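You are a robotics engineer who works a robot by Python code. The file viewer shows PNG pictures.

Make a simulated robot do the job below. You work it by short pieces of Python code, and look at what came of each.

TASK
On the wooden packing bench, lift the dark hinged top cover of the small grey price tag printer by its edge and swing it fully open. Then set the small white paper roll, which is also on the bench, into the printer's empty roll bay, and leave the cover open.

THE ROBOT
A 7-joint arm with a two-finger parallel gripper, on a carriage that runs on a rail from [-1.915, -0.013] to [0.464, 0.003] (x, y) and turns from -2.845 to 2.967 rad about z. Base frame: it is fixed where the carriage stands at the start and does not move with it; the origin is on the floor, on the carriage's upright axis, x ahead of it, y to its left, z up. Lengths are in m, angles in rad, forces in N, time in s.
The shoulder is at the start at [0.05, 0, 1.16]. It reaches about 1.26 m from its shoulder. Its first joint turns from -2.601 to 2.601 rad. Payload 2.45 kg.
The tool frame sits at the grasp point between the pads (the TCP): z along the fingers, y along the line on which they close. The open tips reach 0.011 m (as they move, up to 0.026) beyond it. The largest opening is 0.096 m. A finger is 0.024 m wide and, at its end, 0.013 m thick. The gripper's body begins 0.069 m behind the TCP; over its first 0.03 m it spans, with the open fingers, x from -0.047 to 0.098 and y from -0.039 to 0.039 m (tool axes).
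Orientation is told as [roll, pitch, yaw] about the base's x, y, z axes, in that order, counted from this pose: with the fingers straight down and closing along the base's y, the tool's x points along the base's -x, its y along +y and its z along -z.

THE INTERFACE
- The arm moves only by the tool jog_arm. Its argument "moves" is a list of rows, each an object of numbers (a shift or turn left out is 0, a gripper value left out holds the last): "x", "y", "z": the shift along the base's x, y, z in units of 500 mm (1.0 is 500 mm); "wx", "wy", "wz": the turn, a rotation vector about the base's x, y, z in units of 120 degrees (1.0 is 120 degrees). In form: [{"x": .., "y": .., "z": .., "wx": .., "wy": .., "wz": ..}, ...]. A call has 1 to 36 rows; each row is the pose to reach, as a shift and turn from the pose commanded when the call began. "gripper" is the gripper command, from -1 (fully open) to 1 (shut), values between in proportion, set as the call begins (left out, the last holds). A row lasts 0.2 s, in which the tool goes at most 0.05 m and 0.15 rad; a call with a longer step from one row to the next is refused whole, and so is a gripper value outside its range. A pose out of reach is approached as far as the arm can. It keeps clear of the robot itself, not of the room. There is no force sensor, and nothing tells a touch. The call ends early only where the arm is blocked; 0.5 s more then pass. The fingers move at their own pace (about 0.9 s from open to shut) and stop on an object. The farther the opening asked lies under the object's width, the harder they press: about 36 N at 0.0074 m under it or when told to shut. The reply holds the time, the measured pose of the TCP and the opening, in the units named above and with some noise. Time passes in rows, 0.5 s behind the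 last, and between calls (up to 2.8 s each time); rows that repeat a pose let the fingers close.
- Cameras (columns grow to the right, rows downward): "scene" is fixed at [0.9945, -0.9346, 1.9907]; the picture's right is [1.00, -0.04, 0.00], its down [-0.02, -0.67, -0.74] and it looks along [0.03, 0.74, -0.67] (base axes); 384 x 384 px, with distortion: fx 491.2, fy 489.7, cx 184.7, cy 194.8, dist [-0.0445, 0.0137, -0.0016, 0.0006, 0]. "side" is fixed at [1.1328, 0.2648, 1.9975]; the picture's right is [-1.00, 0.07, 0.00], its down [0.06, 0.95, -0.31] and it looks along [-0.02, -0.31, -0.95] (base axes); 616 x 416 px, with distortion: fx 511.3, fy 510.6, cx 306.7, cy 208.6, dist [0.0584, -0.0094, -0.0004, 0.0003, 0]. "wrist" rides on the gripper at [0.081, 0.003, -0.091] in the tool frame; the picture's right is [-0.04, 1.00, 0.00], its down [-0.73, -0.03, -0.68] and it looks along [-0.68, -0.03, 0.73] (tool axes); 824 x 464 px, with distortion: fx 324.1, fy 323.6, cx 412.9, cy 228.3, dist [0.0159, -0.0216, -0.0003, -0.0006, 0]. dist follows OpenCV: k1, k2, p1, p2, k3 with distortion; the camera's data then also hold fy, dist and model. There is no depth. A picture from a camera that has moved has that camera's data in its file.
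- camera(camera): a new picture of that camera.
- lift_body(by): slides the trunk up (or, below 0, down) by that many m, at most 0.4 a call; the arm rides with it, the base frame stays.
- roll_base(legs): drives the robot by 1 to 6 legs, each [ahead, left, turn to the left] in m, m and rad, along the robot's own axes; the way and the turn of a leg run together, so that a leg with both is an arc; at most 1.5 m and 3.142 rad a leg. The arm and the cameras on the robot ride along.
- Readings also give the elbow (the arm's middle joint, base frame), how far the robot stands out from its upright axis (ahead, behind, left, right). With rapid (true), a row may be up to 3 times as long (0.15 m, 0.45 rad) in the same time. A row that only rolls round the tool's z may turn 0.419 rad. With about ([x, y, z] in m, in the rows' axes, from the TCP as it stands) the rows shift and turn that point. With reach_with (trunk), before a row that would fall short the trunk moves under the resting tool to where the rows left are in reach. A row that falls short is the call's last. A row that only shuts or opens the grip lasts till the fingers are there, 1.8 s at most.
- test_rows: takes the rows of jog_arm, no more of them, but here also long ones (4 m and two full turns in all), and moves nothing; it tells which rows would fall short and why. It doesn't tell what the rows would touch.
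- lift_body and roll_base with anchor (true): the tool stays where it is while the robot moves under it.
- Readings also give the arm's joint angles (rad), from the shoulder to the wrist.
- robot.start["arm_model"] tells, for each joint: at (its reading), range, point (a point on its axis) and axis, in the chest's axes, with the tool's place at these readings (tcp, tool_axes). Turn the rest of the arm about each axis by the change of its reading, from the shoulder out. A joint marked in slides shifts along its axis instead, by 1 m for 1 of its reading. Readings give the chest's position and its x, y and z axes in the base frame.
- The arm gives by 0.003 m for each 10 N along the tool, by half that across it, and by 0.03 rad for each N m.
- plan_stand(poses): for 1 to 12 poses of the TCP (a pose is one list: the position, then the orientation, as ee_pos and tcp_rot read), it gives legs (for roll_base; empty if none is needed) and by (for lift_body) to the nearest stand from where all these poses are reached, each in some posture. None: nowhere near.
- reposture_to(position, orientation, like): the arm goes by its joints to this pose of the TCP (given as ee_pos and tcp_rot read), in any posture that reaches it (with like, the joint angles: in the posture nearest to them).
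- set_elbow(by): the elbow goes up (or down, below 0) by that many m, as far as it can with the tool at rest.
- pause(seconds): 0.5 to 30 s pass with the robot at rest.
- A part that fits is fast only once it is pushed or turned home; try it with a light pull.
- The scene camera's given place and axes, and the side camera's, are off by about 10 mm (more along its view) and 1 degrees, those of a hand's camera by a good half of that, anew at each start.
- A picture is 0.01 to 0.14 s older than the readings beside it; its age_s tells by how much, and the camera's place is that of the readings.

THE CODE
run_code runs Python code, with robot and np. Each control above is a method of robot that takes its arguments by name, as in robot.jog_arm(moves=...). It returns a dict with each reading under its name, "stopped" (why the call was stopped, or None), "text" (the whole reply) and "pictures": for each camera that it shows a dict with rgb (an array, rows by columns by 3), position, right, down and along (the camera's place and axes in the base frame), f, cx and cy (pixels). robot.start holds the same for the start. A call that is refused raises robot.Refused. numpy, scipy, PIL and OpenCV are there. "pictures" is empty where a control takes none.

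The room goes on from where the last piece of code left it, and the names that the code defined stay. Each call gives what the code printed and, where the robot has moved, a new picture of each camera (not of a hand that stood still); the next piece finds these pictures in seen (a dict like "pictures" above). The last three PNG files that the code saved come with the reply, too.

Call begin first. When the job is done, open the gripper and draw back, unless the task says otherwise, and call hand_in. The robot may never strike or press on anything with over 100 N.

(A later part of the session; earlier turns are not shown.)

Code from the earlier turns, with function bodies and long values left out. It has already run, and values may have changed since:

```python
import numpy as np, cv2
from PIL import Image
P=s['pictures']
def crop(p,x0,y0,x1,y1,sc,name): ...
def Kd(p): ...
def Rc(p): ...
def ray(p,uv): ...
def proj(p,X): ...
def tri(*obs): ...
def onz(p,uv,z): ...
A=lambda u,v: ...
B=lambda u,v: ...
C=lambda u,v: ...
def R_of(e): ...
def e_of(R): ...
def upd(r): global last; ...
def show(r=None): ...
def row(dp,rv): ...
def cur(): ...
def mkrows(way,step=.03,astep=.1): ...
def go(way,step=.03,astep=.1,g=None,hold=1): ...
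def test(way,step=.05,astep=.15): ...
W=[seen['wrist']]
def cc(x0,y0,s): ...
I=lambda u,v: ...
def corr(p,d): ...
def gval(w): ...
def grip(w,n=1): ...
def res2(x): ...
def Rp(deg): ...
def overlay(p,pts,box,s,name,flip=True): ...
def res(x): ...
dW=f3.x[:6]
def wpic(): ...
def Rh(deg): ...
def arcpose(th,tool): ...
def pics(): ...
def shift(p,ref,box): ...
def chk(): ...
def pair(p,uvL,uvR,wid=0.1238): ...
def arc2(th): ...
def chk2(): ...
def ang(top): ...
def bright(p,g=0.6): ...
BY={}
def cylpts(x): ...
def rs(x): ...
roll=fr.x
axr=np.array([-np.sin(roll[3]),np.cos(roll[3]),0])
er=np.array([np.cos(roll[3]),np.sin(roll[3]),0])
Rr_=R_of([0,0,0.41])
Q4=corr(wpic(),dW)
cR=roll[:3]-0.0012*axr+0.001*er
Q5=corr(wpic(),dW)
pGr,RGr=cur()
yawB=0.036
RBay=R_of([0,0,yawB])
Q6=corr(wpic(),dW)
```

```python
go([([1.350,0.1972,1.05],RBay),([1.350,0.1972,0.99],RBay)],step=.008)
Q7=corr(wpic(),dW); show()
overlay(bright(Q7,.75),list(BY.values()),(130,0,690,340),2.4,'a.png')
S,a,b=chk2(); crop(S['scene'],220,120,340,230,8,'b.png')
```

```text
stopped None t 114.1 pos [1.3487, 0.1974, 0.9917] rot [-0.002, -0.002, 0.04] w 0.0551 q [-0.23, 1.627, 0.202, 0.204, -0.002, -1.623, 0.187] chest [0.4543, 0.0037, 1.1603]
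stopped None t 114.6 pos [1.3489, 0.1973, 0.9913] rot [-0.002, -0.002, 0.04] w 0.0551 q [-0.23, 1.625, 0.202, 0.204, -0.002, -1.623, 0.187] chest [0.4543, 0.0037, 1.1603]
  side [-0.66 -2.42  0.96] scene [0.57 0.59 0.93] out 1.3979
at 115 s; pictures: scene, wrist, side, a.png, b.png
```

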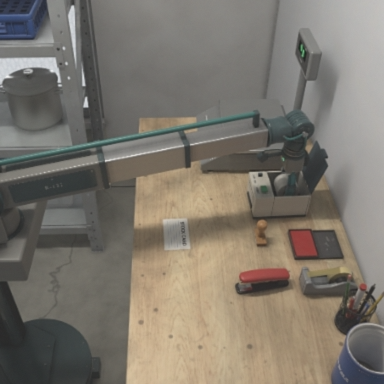

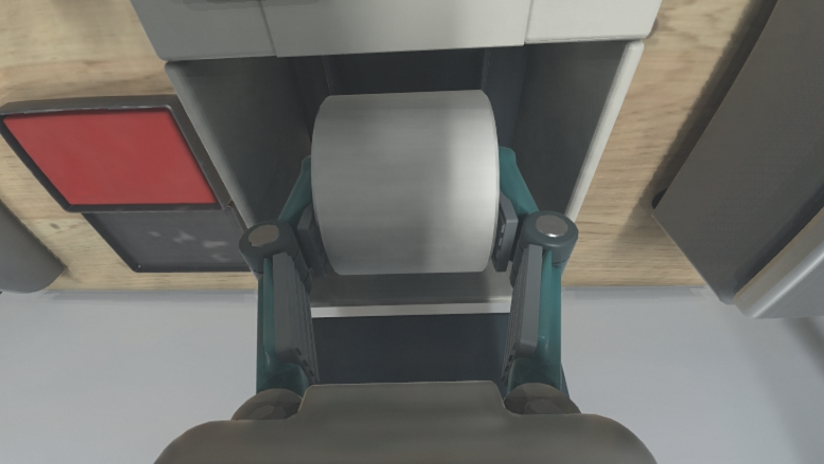

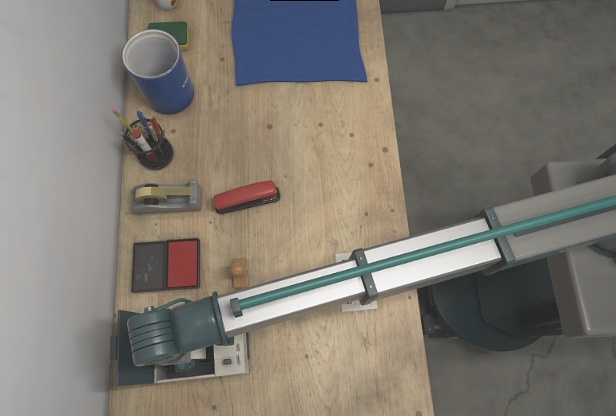

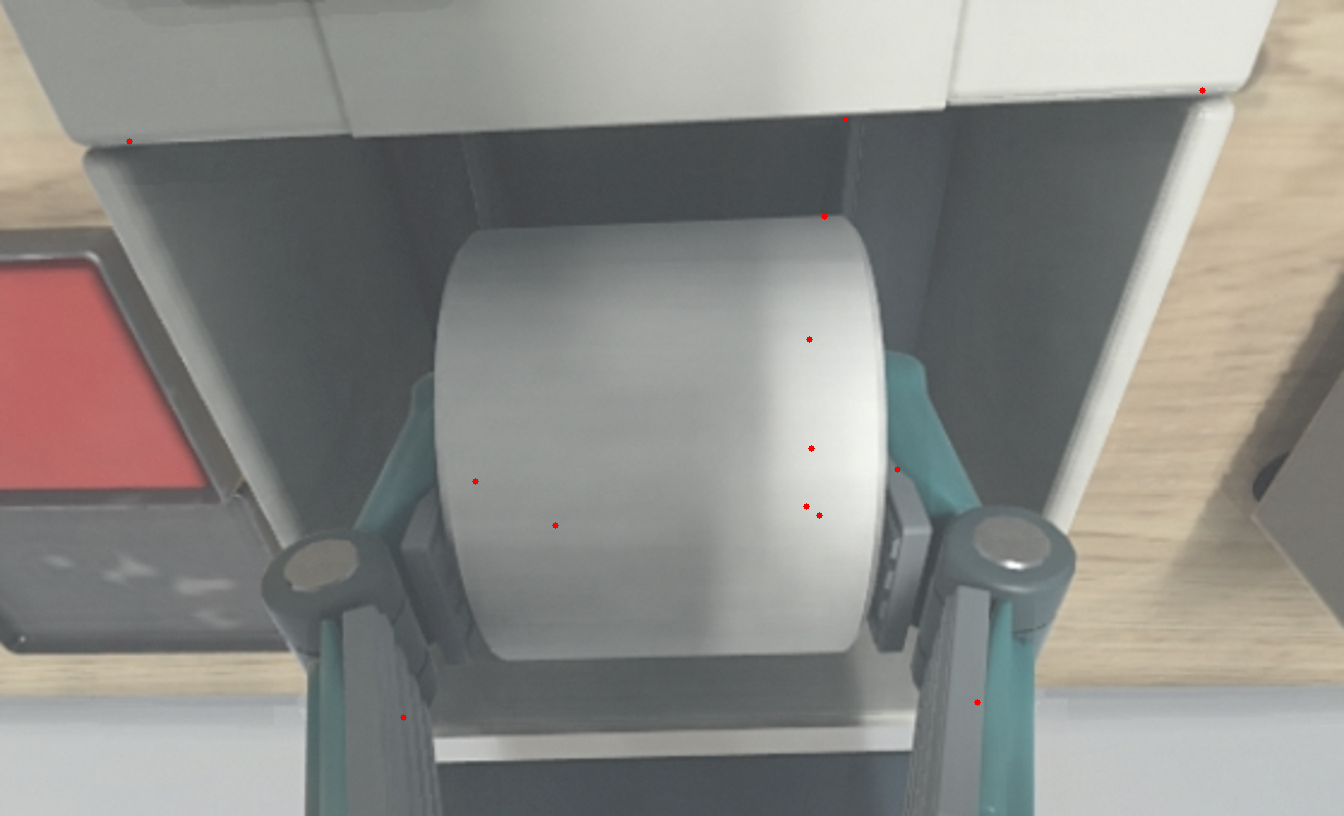

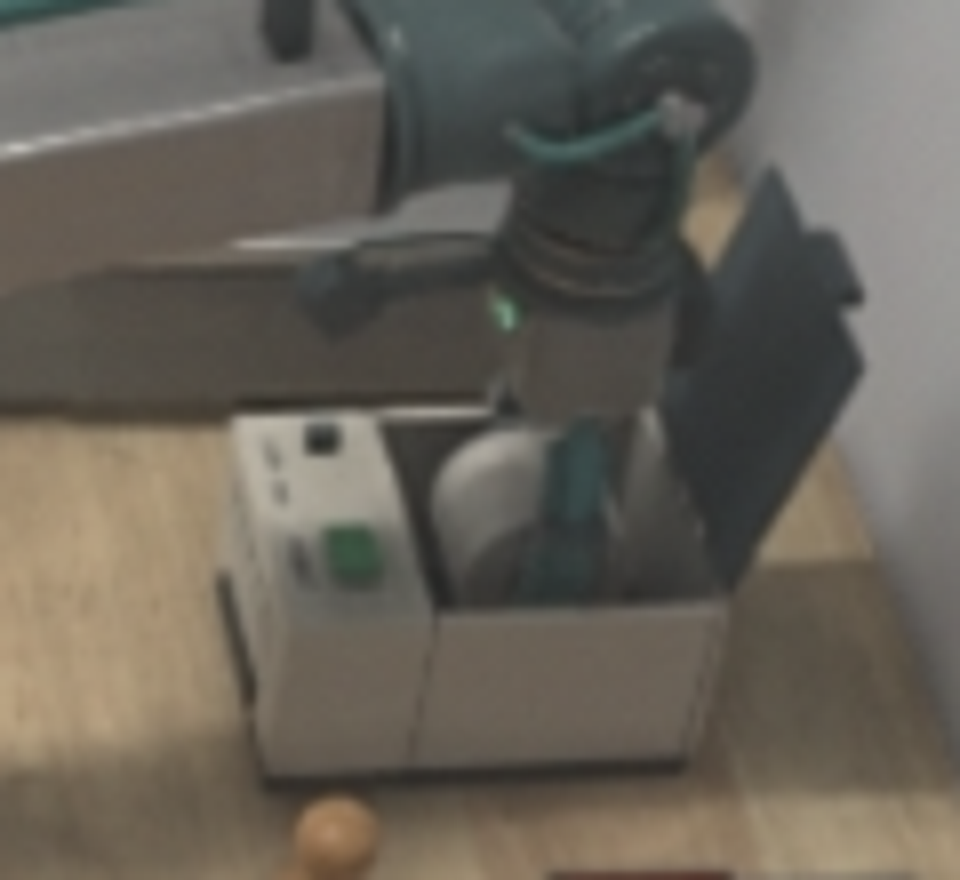

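```python
go([([1.3500,0.1969,0.975],RBay),([1.3500,0.1969,0.9635],RBay)],step=.004)
Q8=corr(wpic(),dW); show()
print('roll in hand',shift(Q8,Q7,(318,80,495,285)))
p0,Rr=cur()
go([([1.350,0.1969,0.9605],Rr)],step=.001)
Q9=corr(wpic(),dW); show()
print('roll in hand',shift(Q9,Q8,(318,80,495,285)))
overlay(bright(Q9,.75),[],(130,0,690,340),2.4,'a.png')
S,a,b=chk2(); crop(S['scene'],220,120,340,230,8,'b.png')
```

```text
stopped None t 116.7 pos [1.3514, 0.1969, 0.9642] rot [-0.002, -0.004, 0.031] w 0.0551 q [-0.23, 1.595, 0.202, 0.206, -0.002, -1.592, 0.195] chest [0.4543, 0.0037, 1.1603]
stopped None t 117.2 pos [1.3512, 0.197, 0.9641] rot [-0.002, -0.004, 0.031] w 0.0551 q [-0.23, 1.595, 0.202, 0.206, -0.002, -1.592, 0.195] chest [0.4543, 0.0037, 1.1603]
roll in hand [0.38 3.55 0.94]
stopped None t 118.2 pos [1.3485, 0.197, 0.9597] rot [-0.002, -0.004, 0.031] w 0.0551 q [-0.23, 1.59, 0.202, 0.204, -0.002, -1.588, 0.195] chest [0.4543, 0.0037, 1.1603]
stopped None t 118.7 pos [1.3484, 0.197, 0.9596] rot [-0.002, -0.004, 0.031] w 0.0551 q [-0.23, 1.59, 0.202, 0.204, -0.002, -1.588, 0.195] chest [0.4543, 0.0037, 1.1603]
roll in hand [-1.5  13.98  0.9 ]
  side [-0.65 -2.37  0.95] scene [0.52 0.53 0.91] out 1.3979
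at 119 s; pictures: scene, wrist, side, a.png, b.png
```

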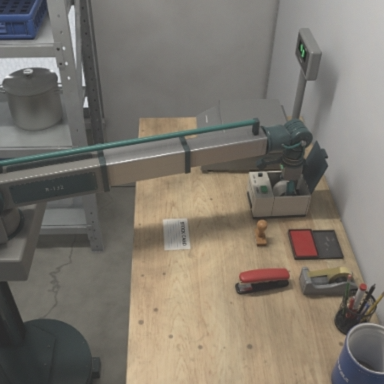

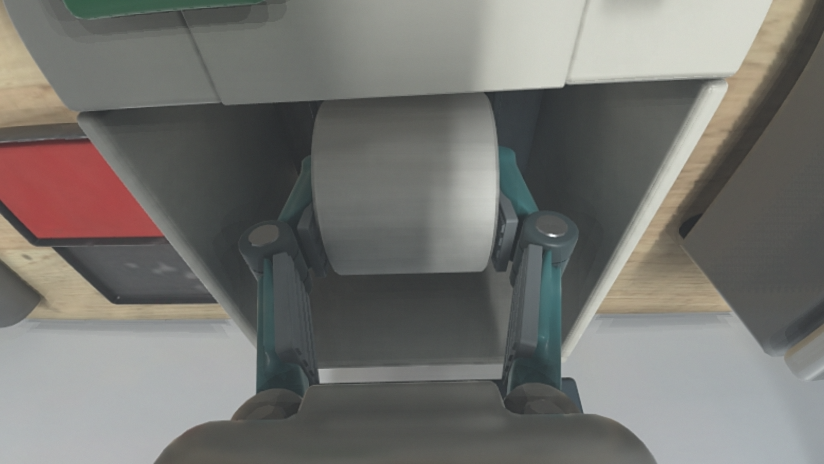

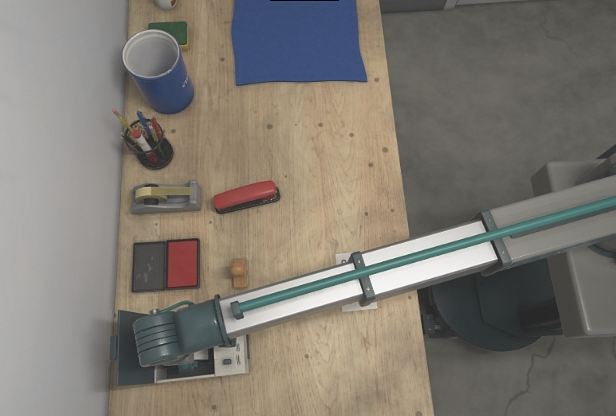

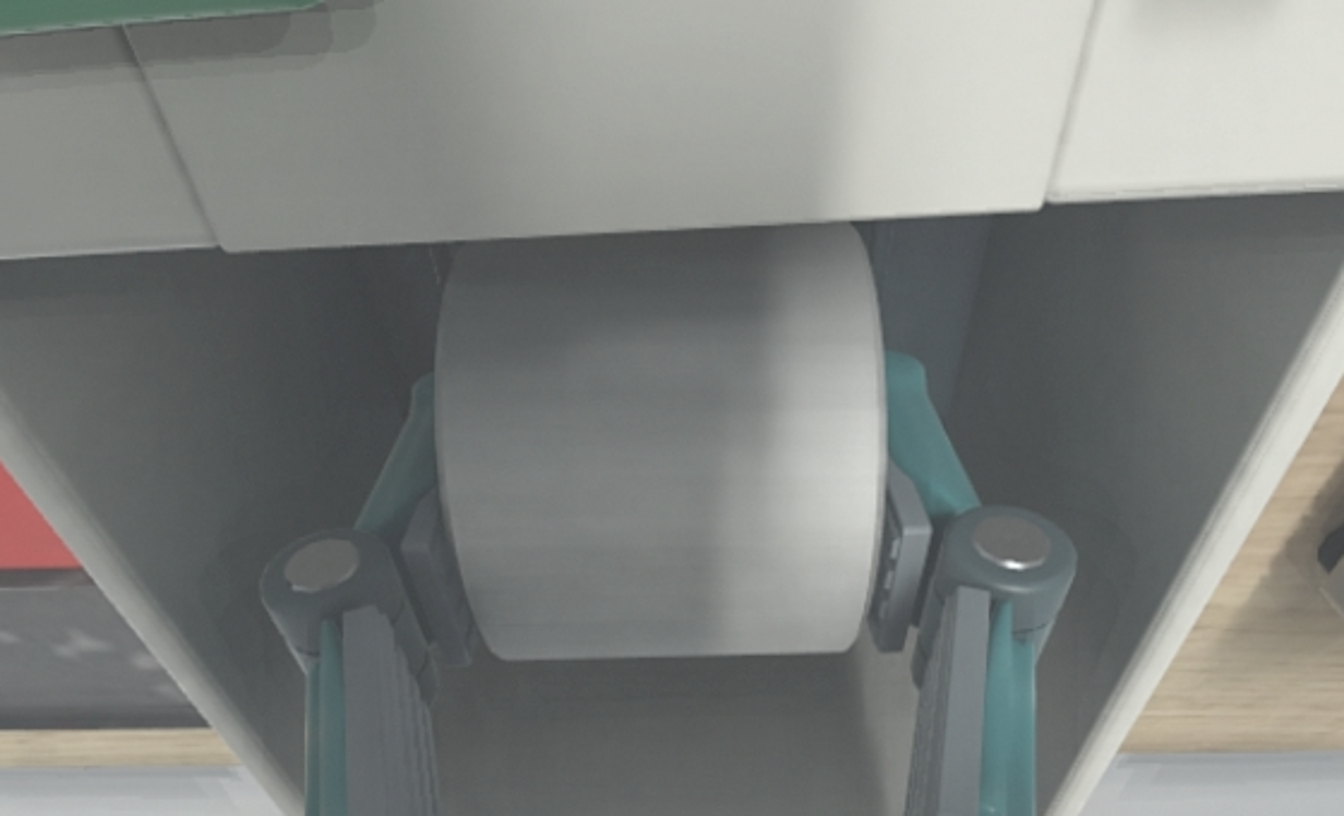

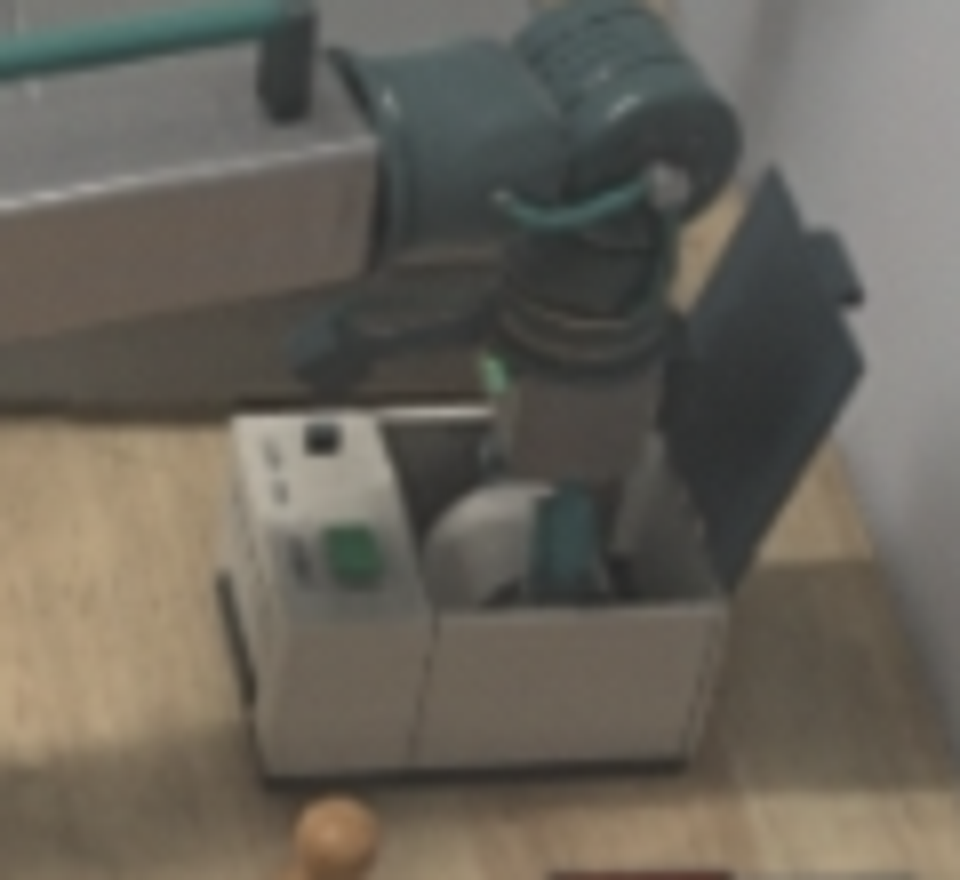

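```python
grip(0.065,3)
Q10=corr(wpic(),dW)
overlay(bright(Q10,.75),[],(130,0,690,340),2.4,'a.png')
S,a,b=chk2()
```

```text
stopped None t 120.1 pos [1.3484, 0.1969, 0.9595] rot [0.008, -0.003, 0.032] w 0.0649 q [-0.229, 1.59, 0.202, 0.204, 0.007, -1.585, 0.194] chest [0.4542, 0.0037, 1.1603]
  side [-0.64 -2.41  0.96] scene [0.53 0.54 0.91] out 1.3979
at 121 s; pictures: scene, wrist, side, a.png
```

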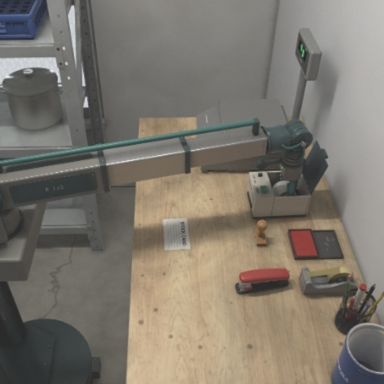

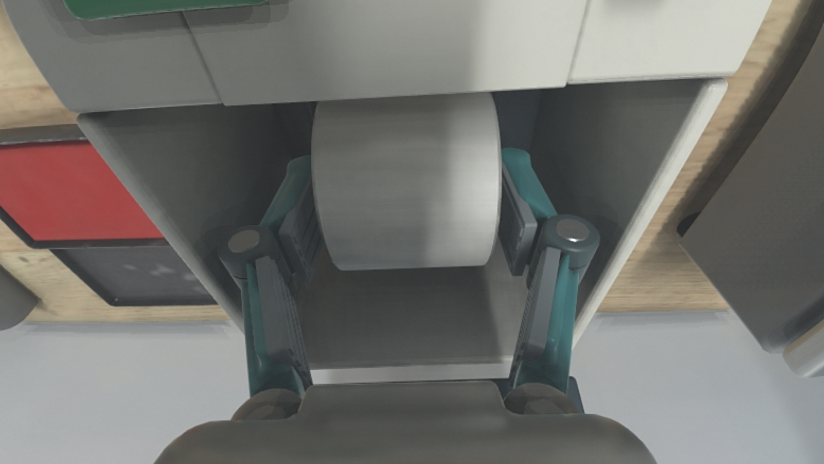

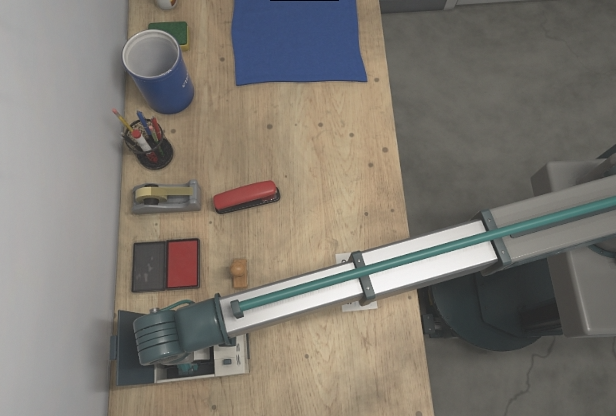

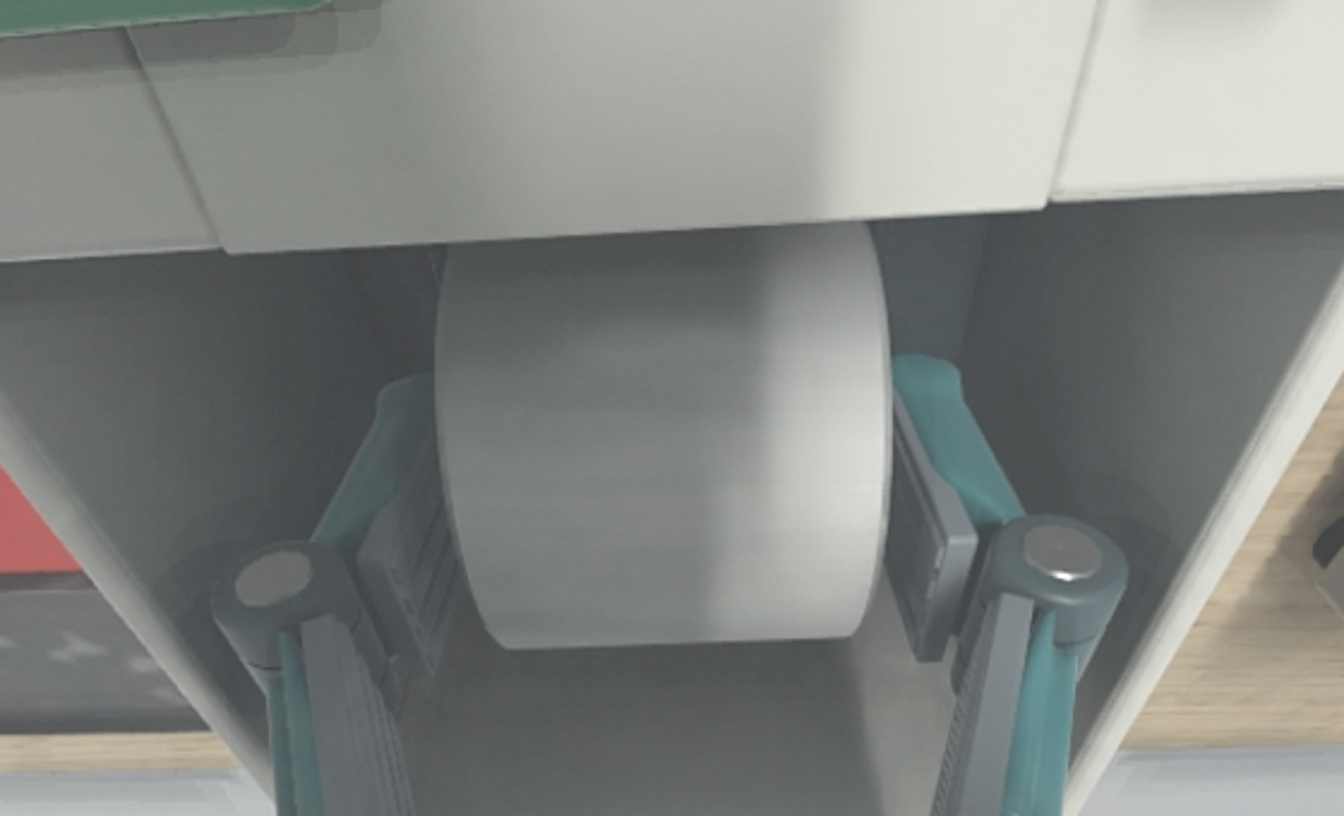

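```python
p0,Rr=cur()
go([(p0+[0,0,0.05],Rr),(p0+[-0.003,0,0.12],Rr)],step=.008)
go([([1.32,0.197,1.10],R_of([0,0.2,0.03]))],step=.02,g=-1)
F1=corr(wpic(),dW)
overlay(bright(F1,.75),cylpts([1.349,0.1972,0.944,0.036,0.034,0.055])[::8],(280,40,560,330),3.5,'a.png')
go([([1.26,0.198,1.15],R_of([0,0,0]))],step=.03)
F2=corr(wpic(),dW); overlay(F2,[],(280,100,560,400),3.5,'b.png')
```

```text
stopped None t 124.4 pos [1.3475, 0.1977, 1.0801] rot [0.008, -0.003, 0.032] w 0.0649 q [-0.229, 1.728, 0.206, 0.208, 0.007, -1.723, 0.195] chest [0.4543, 0.0036, 1.1603]
stopped None t 125.6 pos [1.319, 0.1988, 1.1006] rot [-0.009, 0.198, 0.031] w 0.0957 q [-0.23, 1.742, 0.215, 0.218, 0.035, -1.937, 0.204] chest [0.4542, 0.0037, 1.1603]
stopped None t 127.2 pos [1.2592, 0.1947, 1.1496] rot [0.002, 0.007, -0.005] w 0.0957 q [-0.253, 1.829, 0.173, 0.175, 0.003, -1.834, 0.255] chest [0.4543, 0.0037, 1.1603]
at 128 s; pictures: scene, wrist, side, a.png, b.png
```

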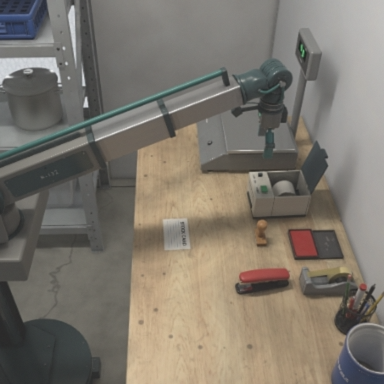

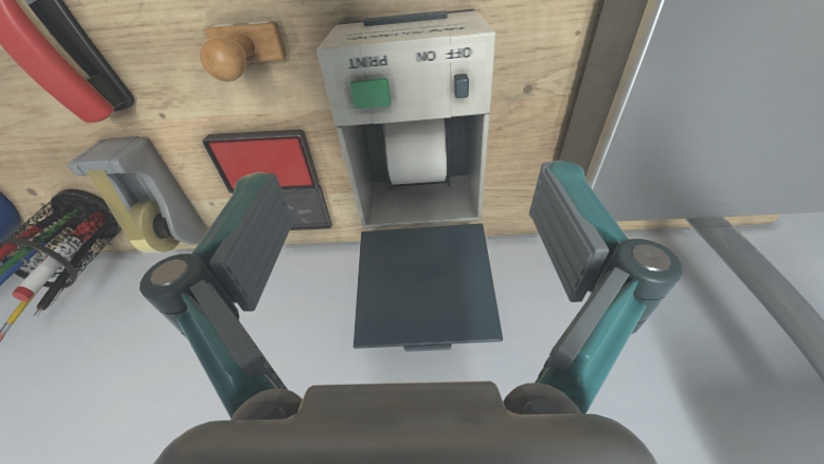

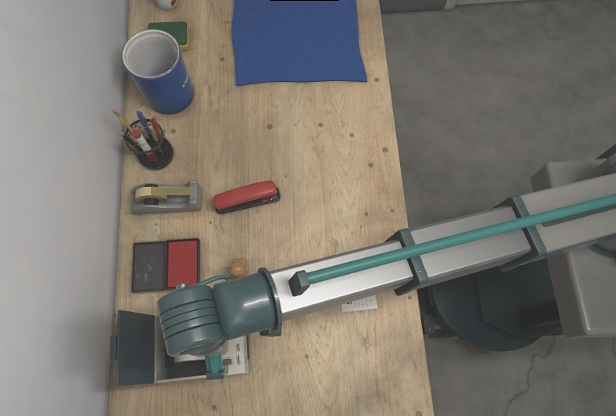

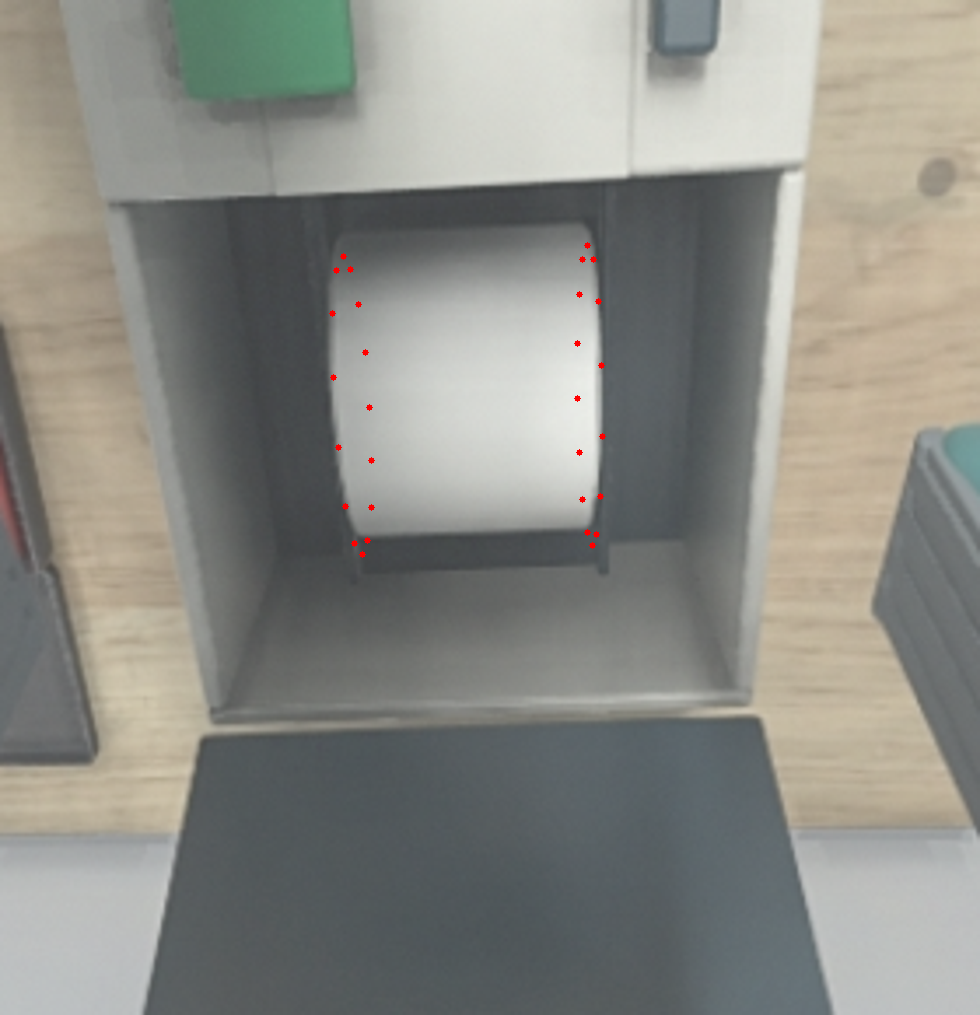

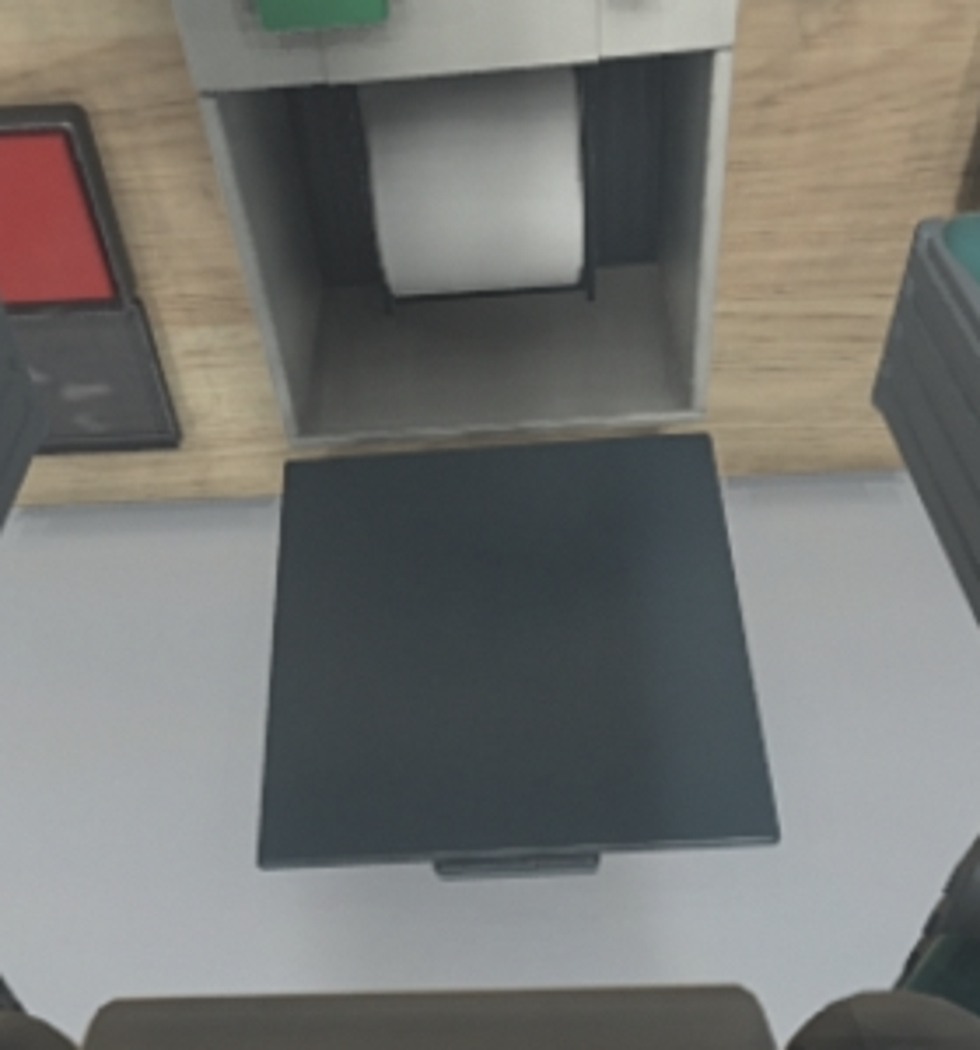

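```python
hax=np.array([-np.sin(yawB),np.cos(yawB),0])
k=cc(280,100,3.5)
top=pair(F2,k(257,863),k(780,838)); bot=pair(F2,k(286,463),k(710,434)); rw=pair(F2,k(291,440),k(705,414),0.1228)
print(top,bot,rw,np.linalg.norm(top-bot),np.rad2deg(np.arctan2(top[2]-bot[2],-(top[0]-bot[0]))))
go([([1.33,0.12,1.16],R_of([0,0,0.6]))],astep=.12)
F3=corr(wpic(),dW); Image.fromarray(F3['rgb']).resize((1648,928),Image.BICUBIC).save('a.png')
```

```text
[1.4364 0.2005 1.1069] [1.408  0.1996 0.9968] [1.407  0.1999 0.9885] 0.11369651884676818 104.46674967301126
stopped None t 129.7 pos [1.3306, 0.1198, 1.1594] rot [-0.002, -0.003, 0.603] w 0.0957 q [-0.143, 1.824, 0.199, 0.202, 0.0, -1.82, -0.461] chest [0.4542, 0.0036, 1.1603]
at 130 s; pictures: scene, wrist, side, a.png
```

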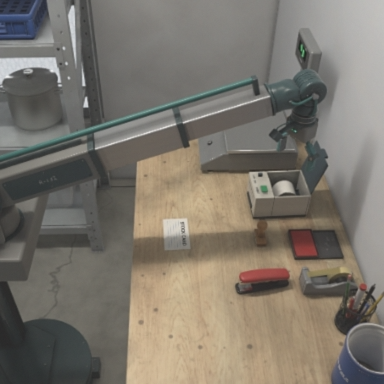

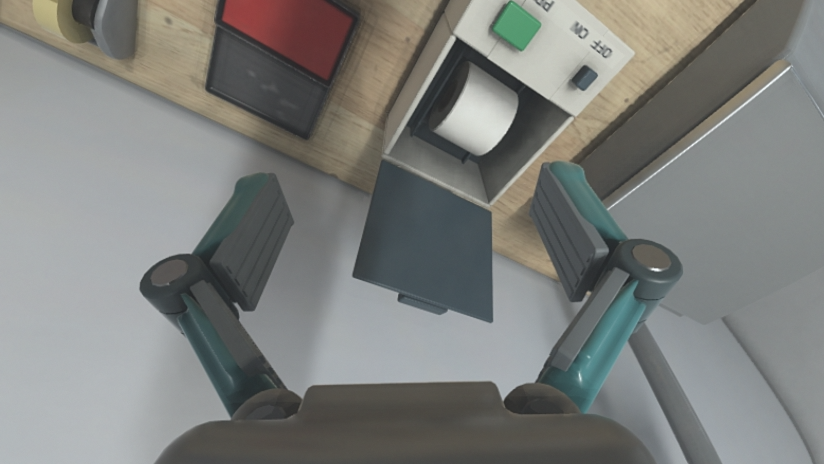

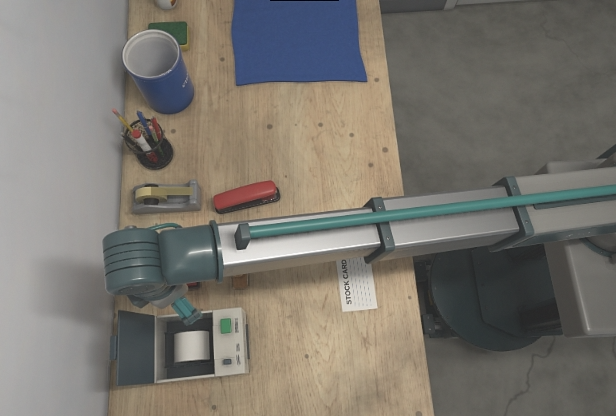

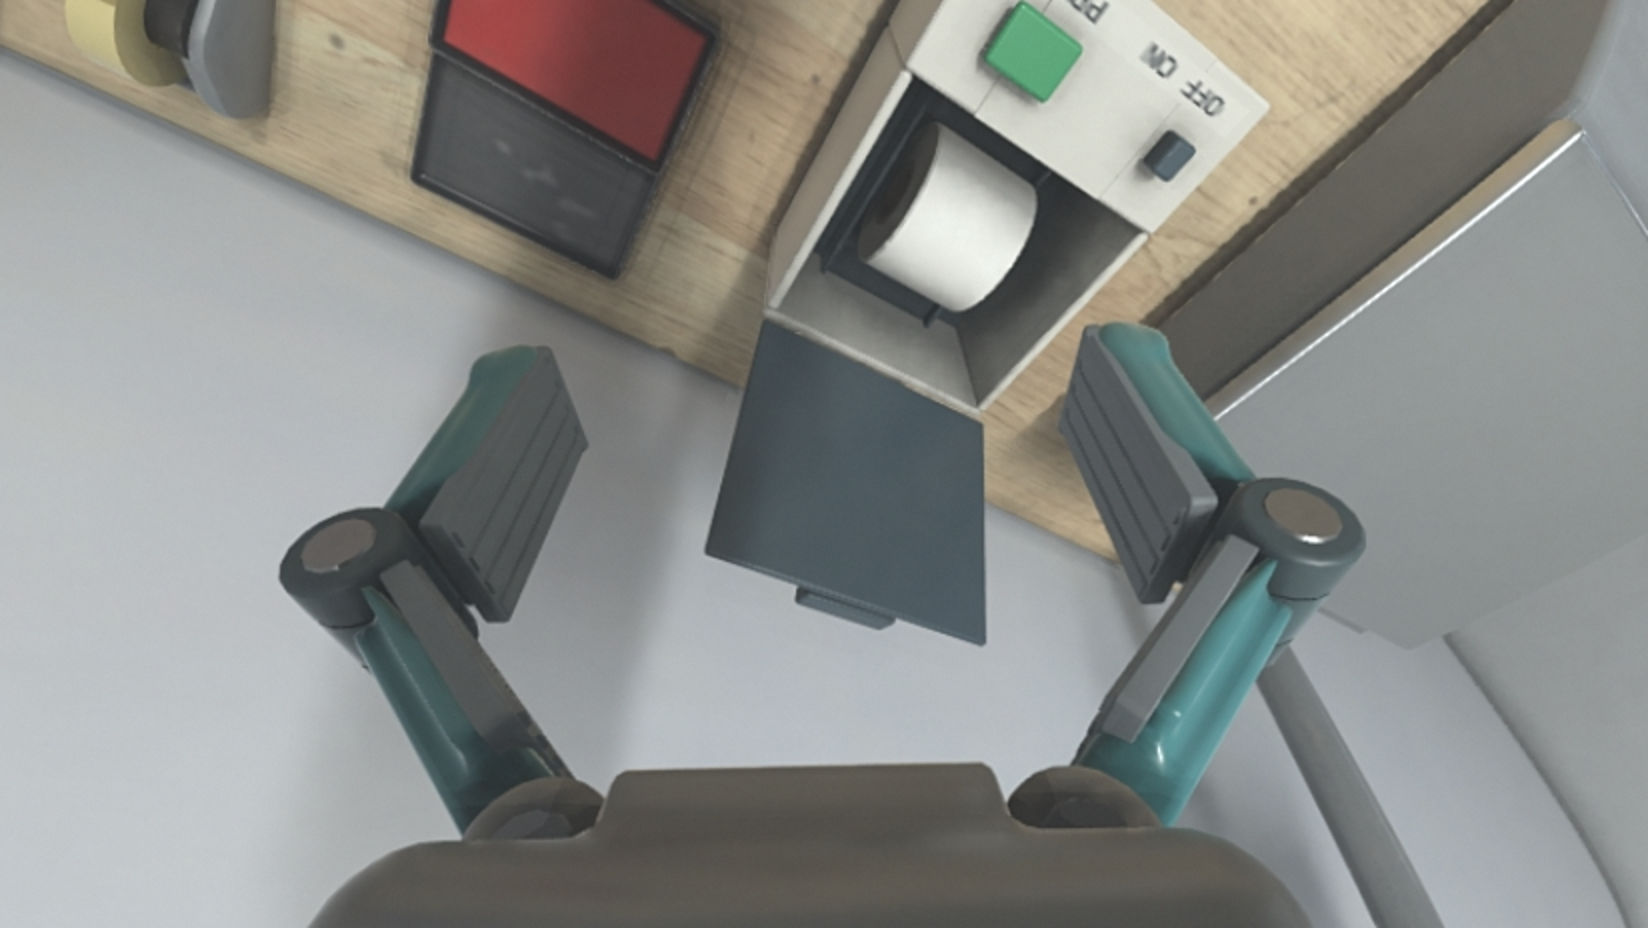

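```python
Rn=R_of([0,np.deg2rad(-20),yawB]); lead=np.array([-0.012,0,0.0255])
go([([1.34,0.199,1.15],Rn)],astep=.12,g=1)
go([(np.array([1.405,0.2005,1.096])-Rn@lead,Rn),(np.array([1.424,0.2005,1.096])-Rn@lead,Rn)],step=.008)
wpic(); Sref=pics(); N0=corr(W[-1],dW)
def chk3():
    S=pics(); p0,Rr=cur()
    a=shift(S['scene'],Sref['scene'],(243,172,275,220)); c=shift(S['scene'],Sref['scene'],(309,166,332,192)); d=shift(S['side'],Sref['side'],(108,362,135,392))
    print('tip',p0+Rr@lead,'body',a,'cover scene',c,'cover side',d); return S,a,c,d
chk3()
for i in range(8):
    upd(robot.jog_arm(moves=[row([0.002,0,-0.0004],[0,0,0])]*2)); wpic(); S,a,c,d=chk3()
    if abs(a[0])>.25 or abs(a[1])>.25: break
N1=corr(W[-1],dW)
crop(S['scene'],220,120,340,230,8,'b.png')
```

```text
stopped None t 132.1 pos [1.3416, 0.1979, 1.1505] rot [-0.003, -0.351, 0.04] w 0.0 q [-0.253, 1.812, 0.175, 0.176, -0.075, -1.468, 0.204] chest [0.4542, 0.0037, 1.1603]
stopped None t 134.6 pos [1.4029, 0.1994, 1.1163] rot [-0.001, -0.351, 0.032] w 0.0 q [-0.237, 1.756, 0.201, 0.202, -0.072, -1.414, 0.202] chest [0.4542, 0.0037, 1.1603]
tip [1.4232 0.2    1.0965] body [0.01 0.01 1.  ] cover scene [-0.   -0.01  1.  ] cover side [ 0.   -0.03  1.  ]
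tip [1.4247 0.2019 1.0955] body [ 0.01 -0.    1.  ] cover scene [-0.  0.  1.] cover side [-0.96  0.76  0.95]
tip [1.4264 0.2026 1.0951] body [ 0.01 -0.01  1.  ] cover scene [ 0.   -0.01  1.  ] cover side [-1.35  0.82  0.94]
tip [1.4272 0.203  1.0954] body [0.01 0.01 1.  ] cover scene [ 0.02 -0.01  1.  ] cover side [-2.64  0.96  0.9 ]
tip [1.4298 0.2018 1.0942] body [0.02 0.02 1.  ] cover scene [-0.    0.02  1.  ] cover side [-0.56  0.93  0.84]
tip [1.43   0.2018 1.0941] body [0.02 0.01 1.  ] cover scene [-0.01  0.01  1.  ] cover side [-0.24  0.81  0.86]
tip [1.4307 0.2025 1.0937] body [ 0.25 -0.15  1.  ] cover scene [0.35 0.07 1.  ] cover side [-0.49  0.8   0.85]
tip [1.434  0.203  1.0933] body [ 0.56 -0.37  0.99] cover scene [0.84 0.1  1.  ] cover side [-0.61  0.92  0.83]
at 143 s; pictures: scene, wrist, side, b.png
```

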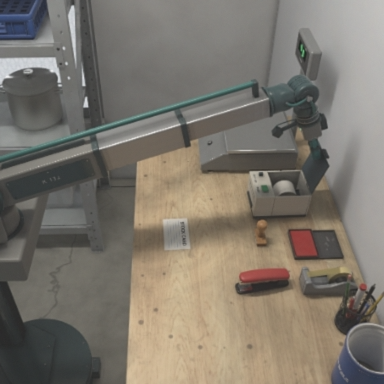

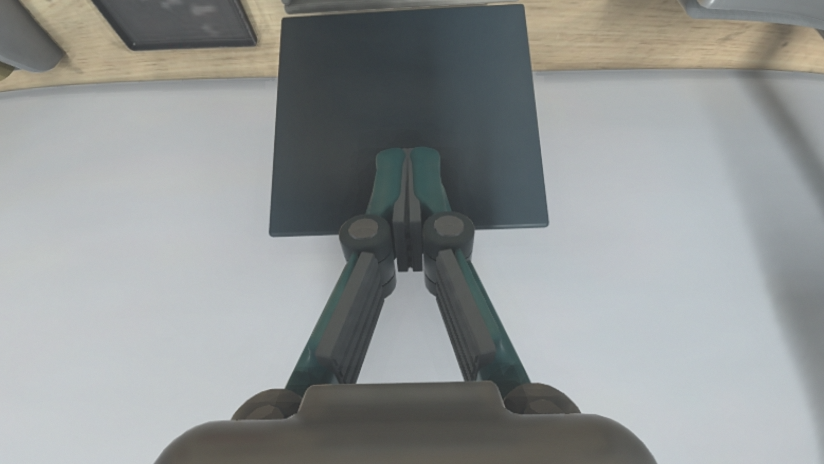

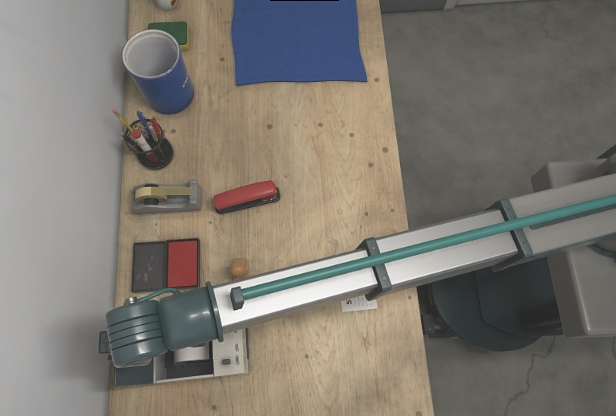

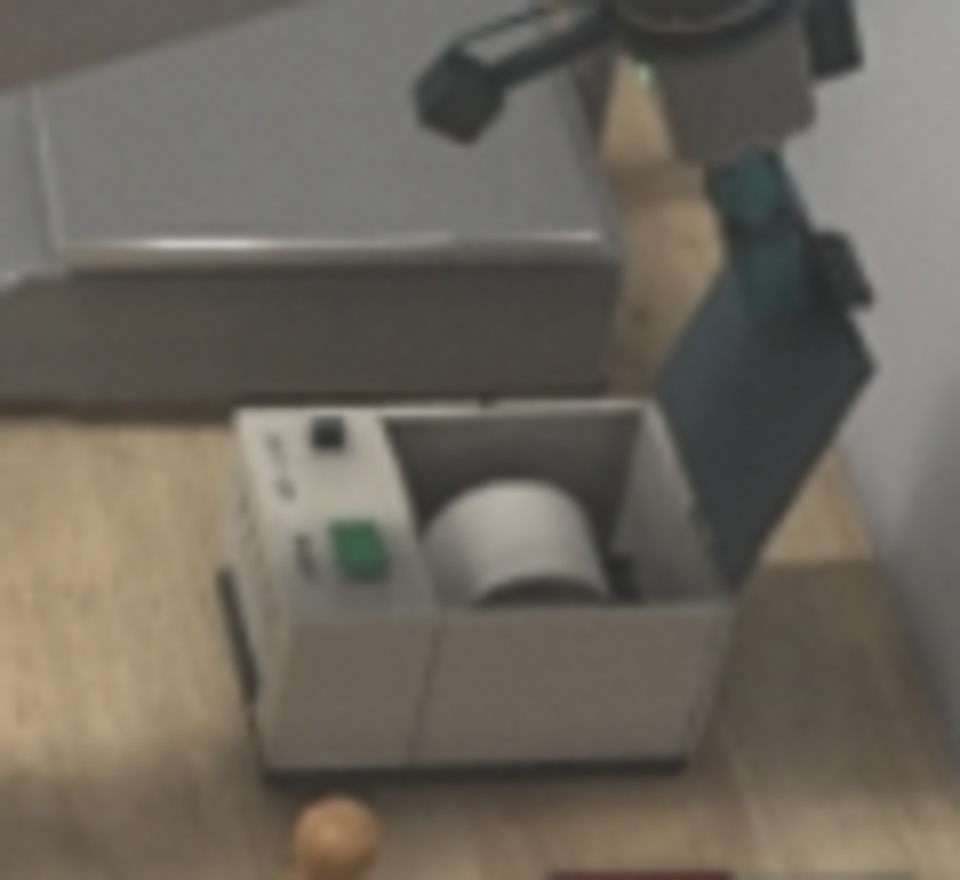

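```python
upd(robot.jog_arm(moves=[row([-0.001*i,0,0.0002*i],[0,0,0]) for i in range(1,17)])); wpic(); chk3()
go([([1.36,0.2,1.15],Rn),([1.26,0.198,1.15],R_of([0,0,0]))],step=.02)
grip(0.096,2)
F4=corr(wpic(),dW); overlay(F4,[],(280,0,560,380),3,'a.png')
go([([1.10,0.10,1.2],None),([1.0,-0.05,1.22],None)],step=.04)
upd(robot.pause(seconds=3)); S,a,c,d=chk3()
both=np.hstack([P['side']['rgb'][:,90:420],S['side']['rgb'][:,90:420]]); Image.fromarray(both).resize((1650,1040),Image.BICUBIC).save('b.png')
crop(S['scene'],220,120,384,340,5,'c.png')
```

```text
tip [1.4206 0.2022 1.0959] body [ 0.06 -0.02  1.  ] cover scene [0.01 0.04 1.  ] cover side [0.85 0.27 0.94]
stopped None t 149.3 pos [1.2594, 0.1998, 1.1498] rot [0.003, 0.0, 0.003] w 0.0 q [-0.257, 1.831, 0.173, 0.175, 0.003, -1.829, 0.251] chest [0.4545, 0.0019, 1.1595]
stopped None t 150.9 pos [1.2595, 0.1998, 1.1498] rot [0.003, 0.002, 0.003] w 0.0959 q [-0.257, 1.831, 0.173, 0.175, 0.005, -1.831, 0.25] chest [0.4544, 0.002, 1.1595]
stopped None t 153.6 pos [1.0549, 0.0275, 1.2077] rot [0.01, -0.011, 0.004] w 0.0959 q [-0.045, 2.019, 0.073, 0.075, 0.009, -2.009, 0.04] chest [0.4544, 0.0018, 1.1595]
tip [1.0674 0.0281 1.1821] body [0.16 0.03 0.84] cover scene [ 0.46 -0.41  1.  ] cover side [ 0.37 -0.01  0.83]
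at 157 s; pictures: scene, wrist, side, a.png, b.png, c.png
```

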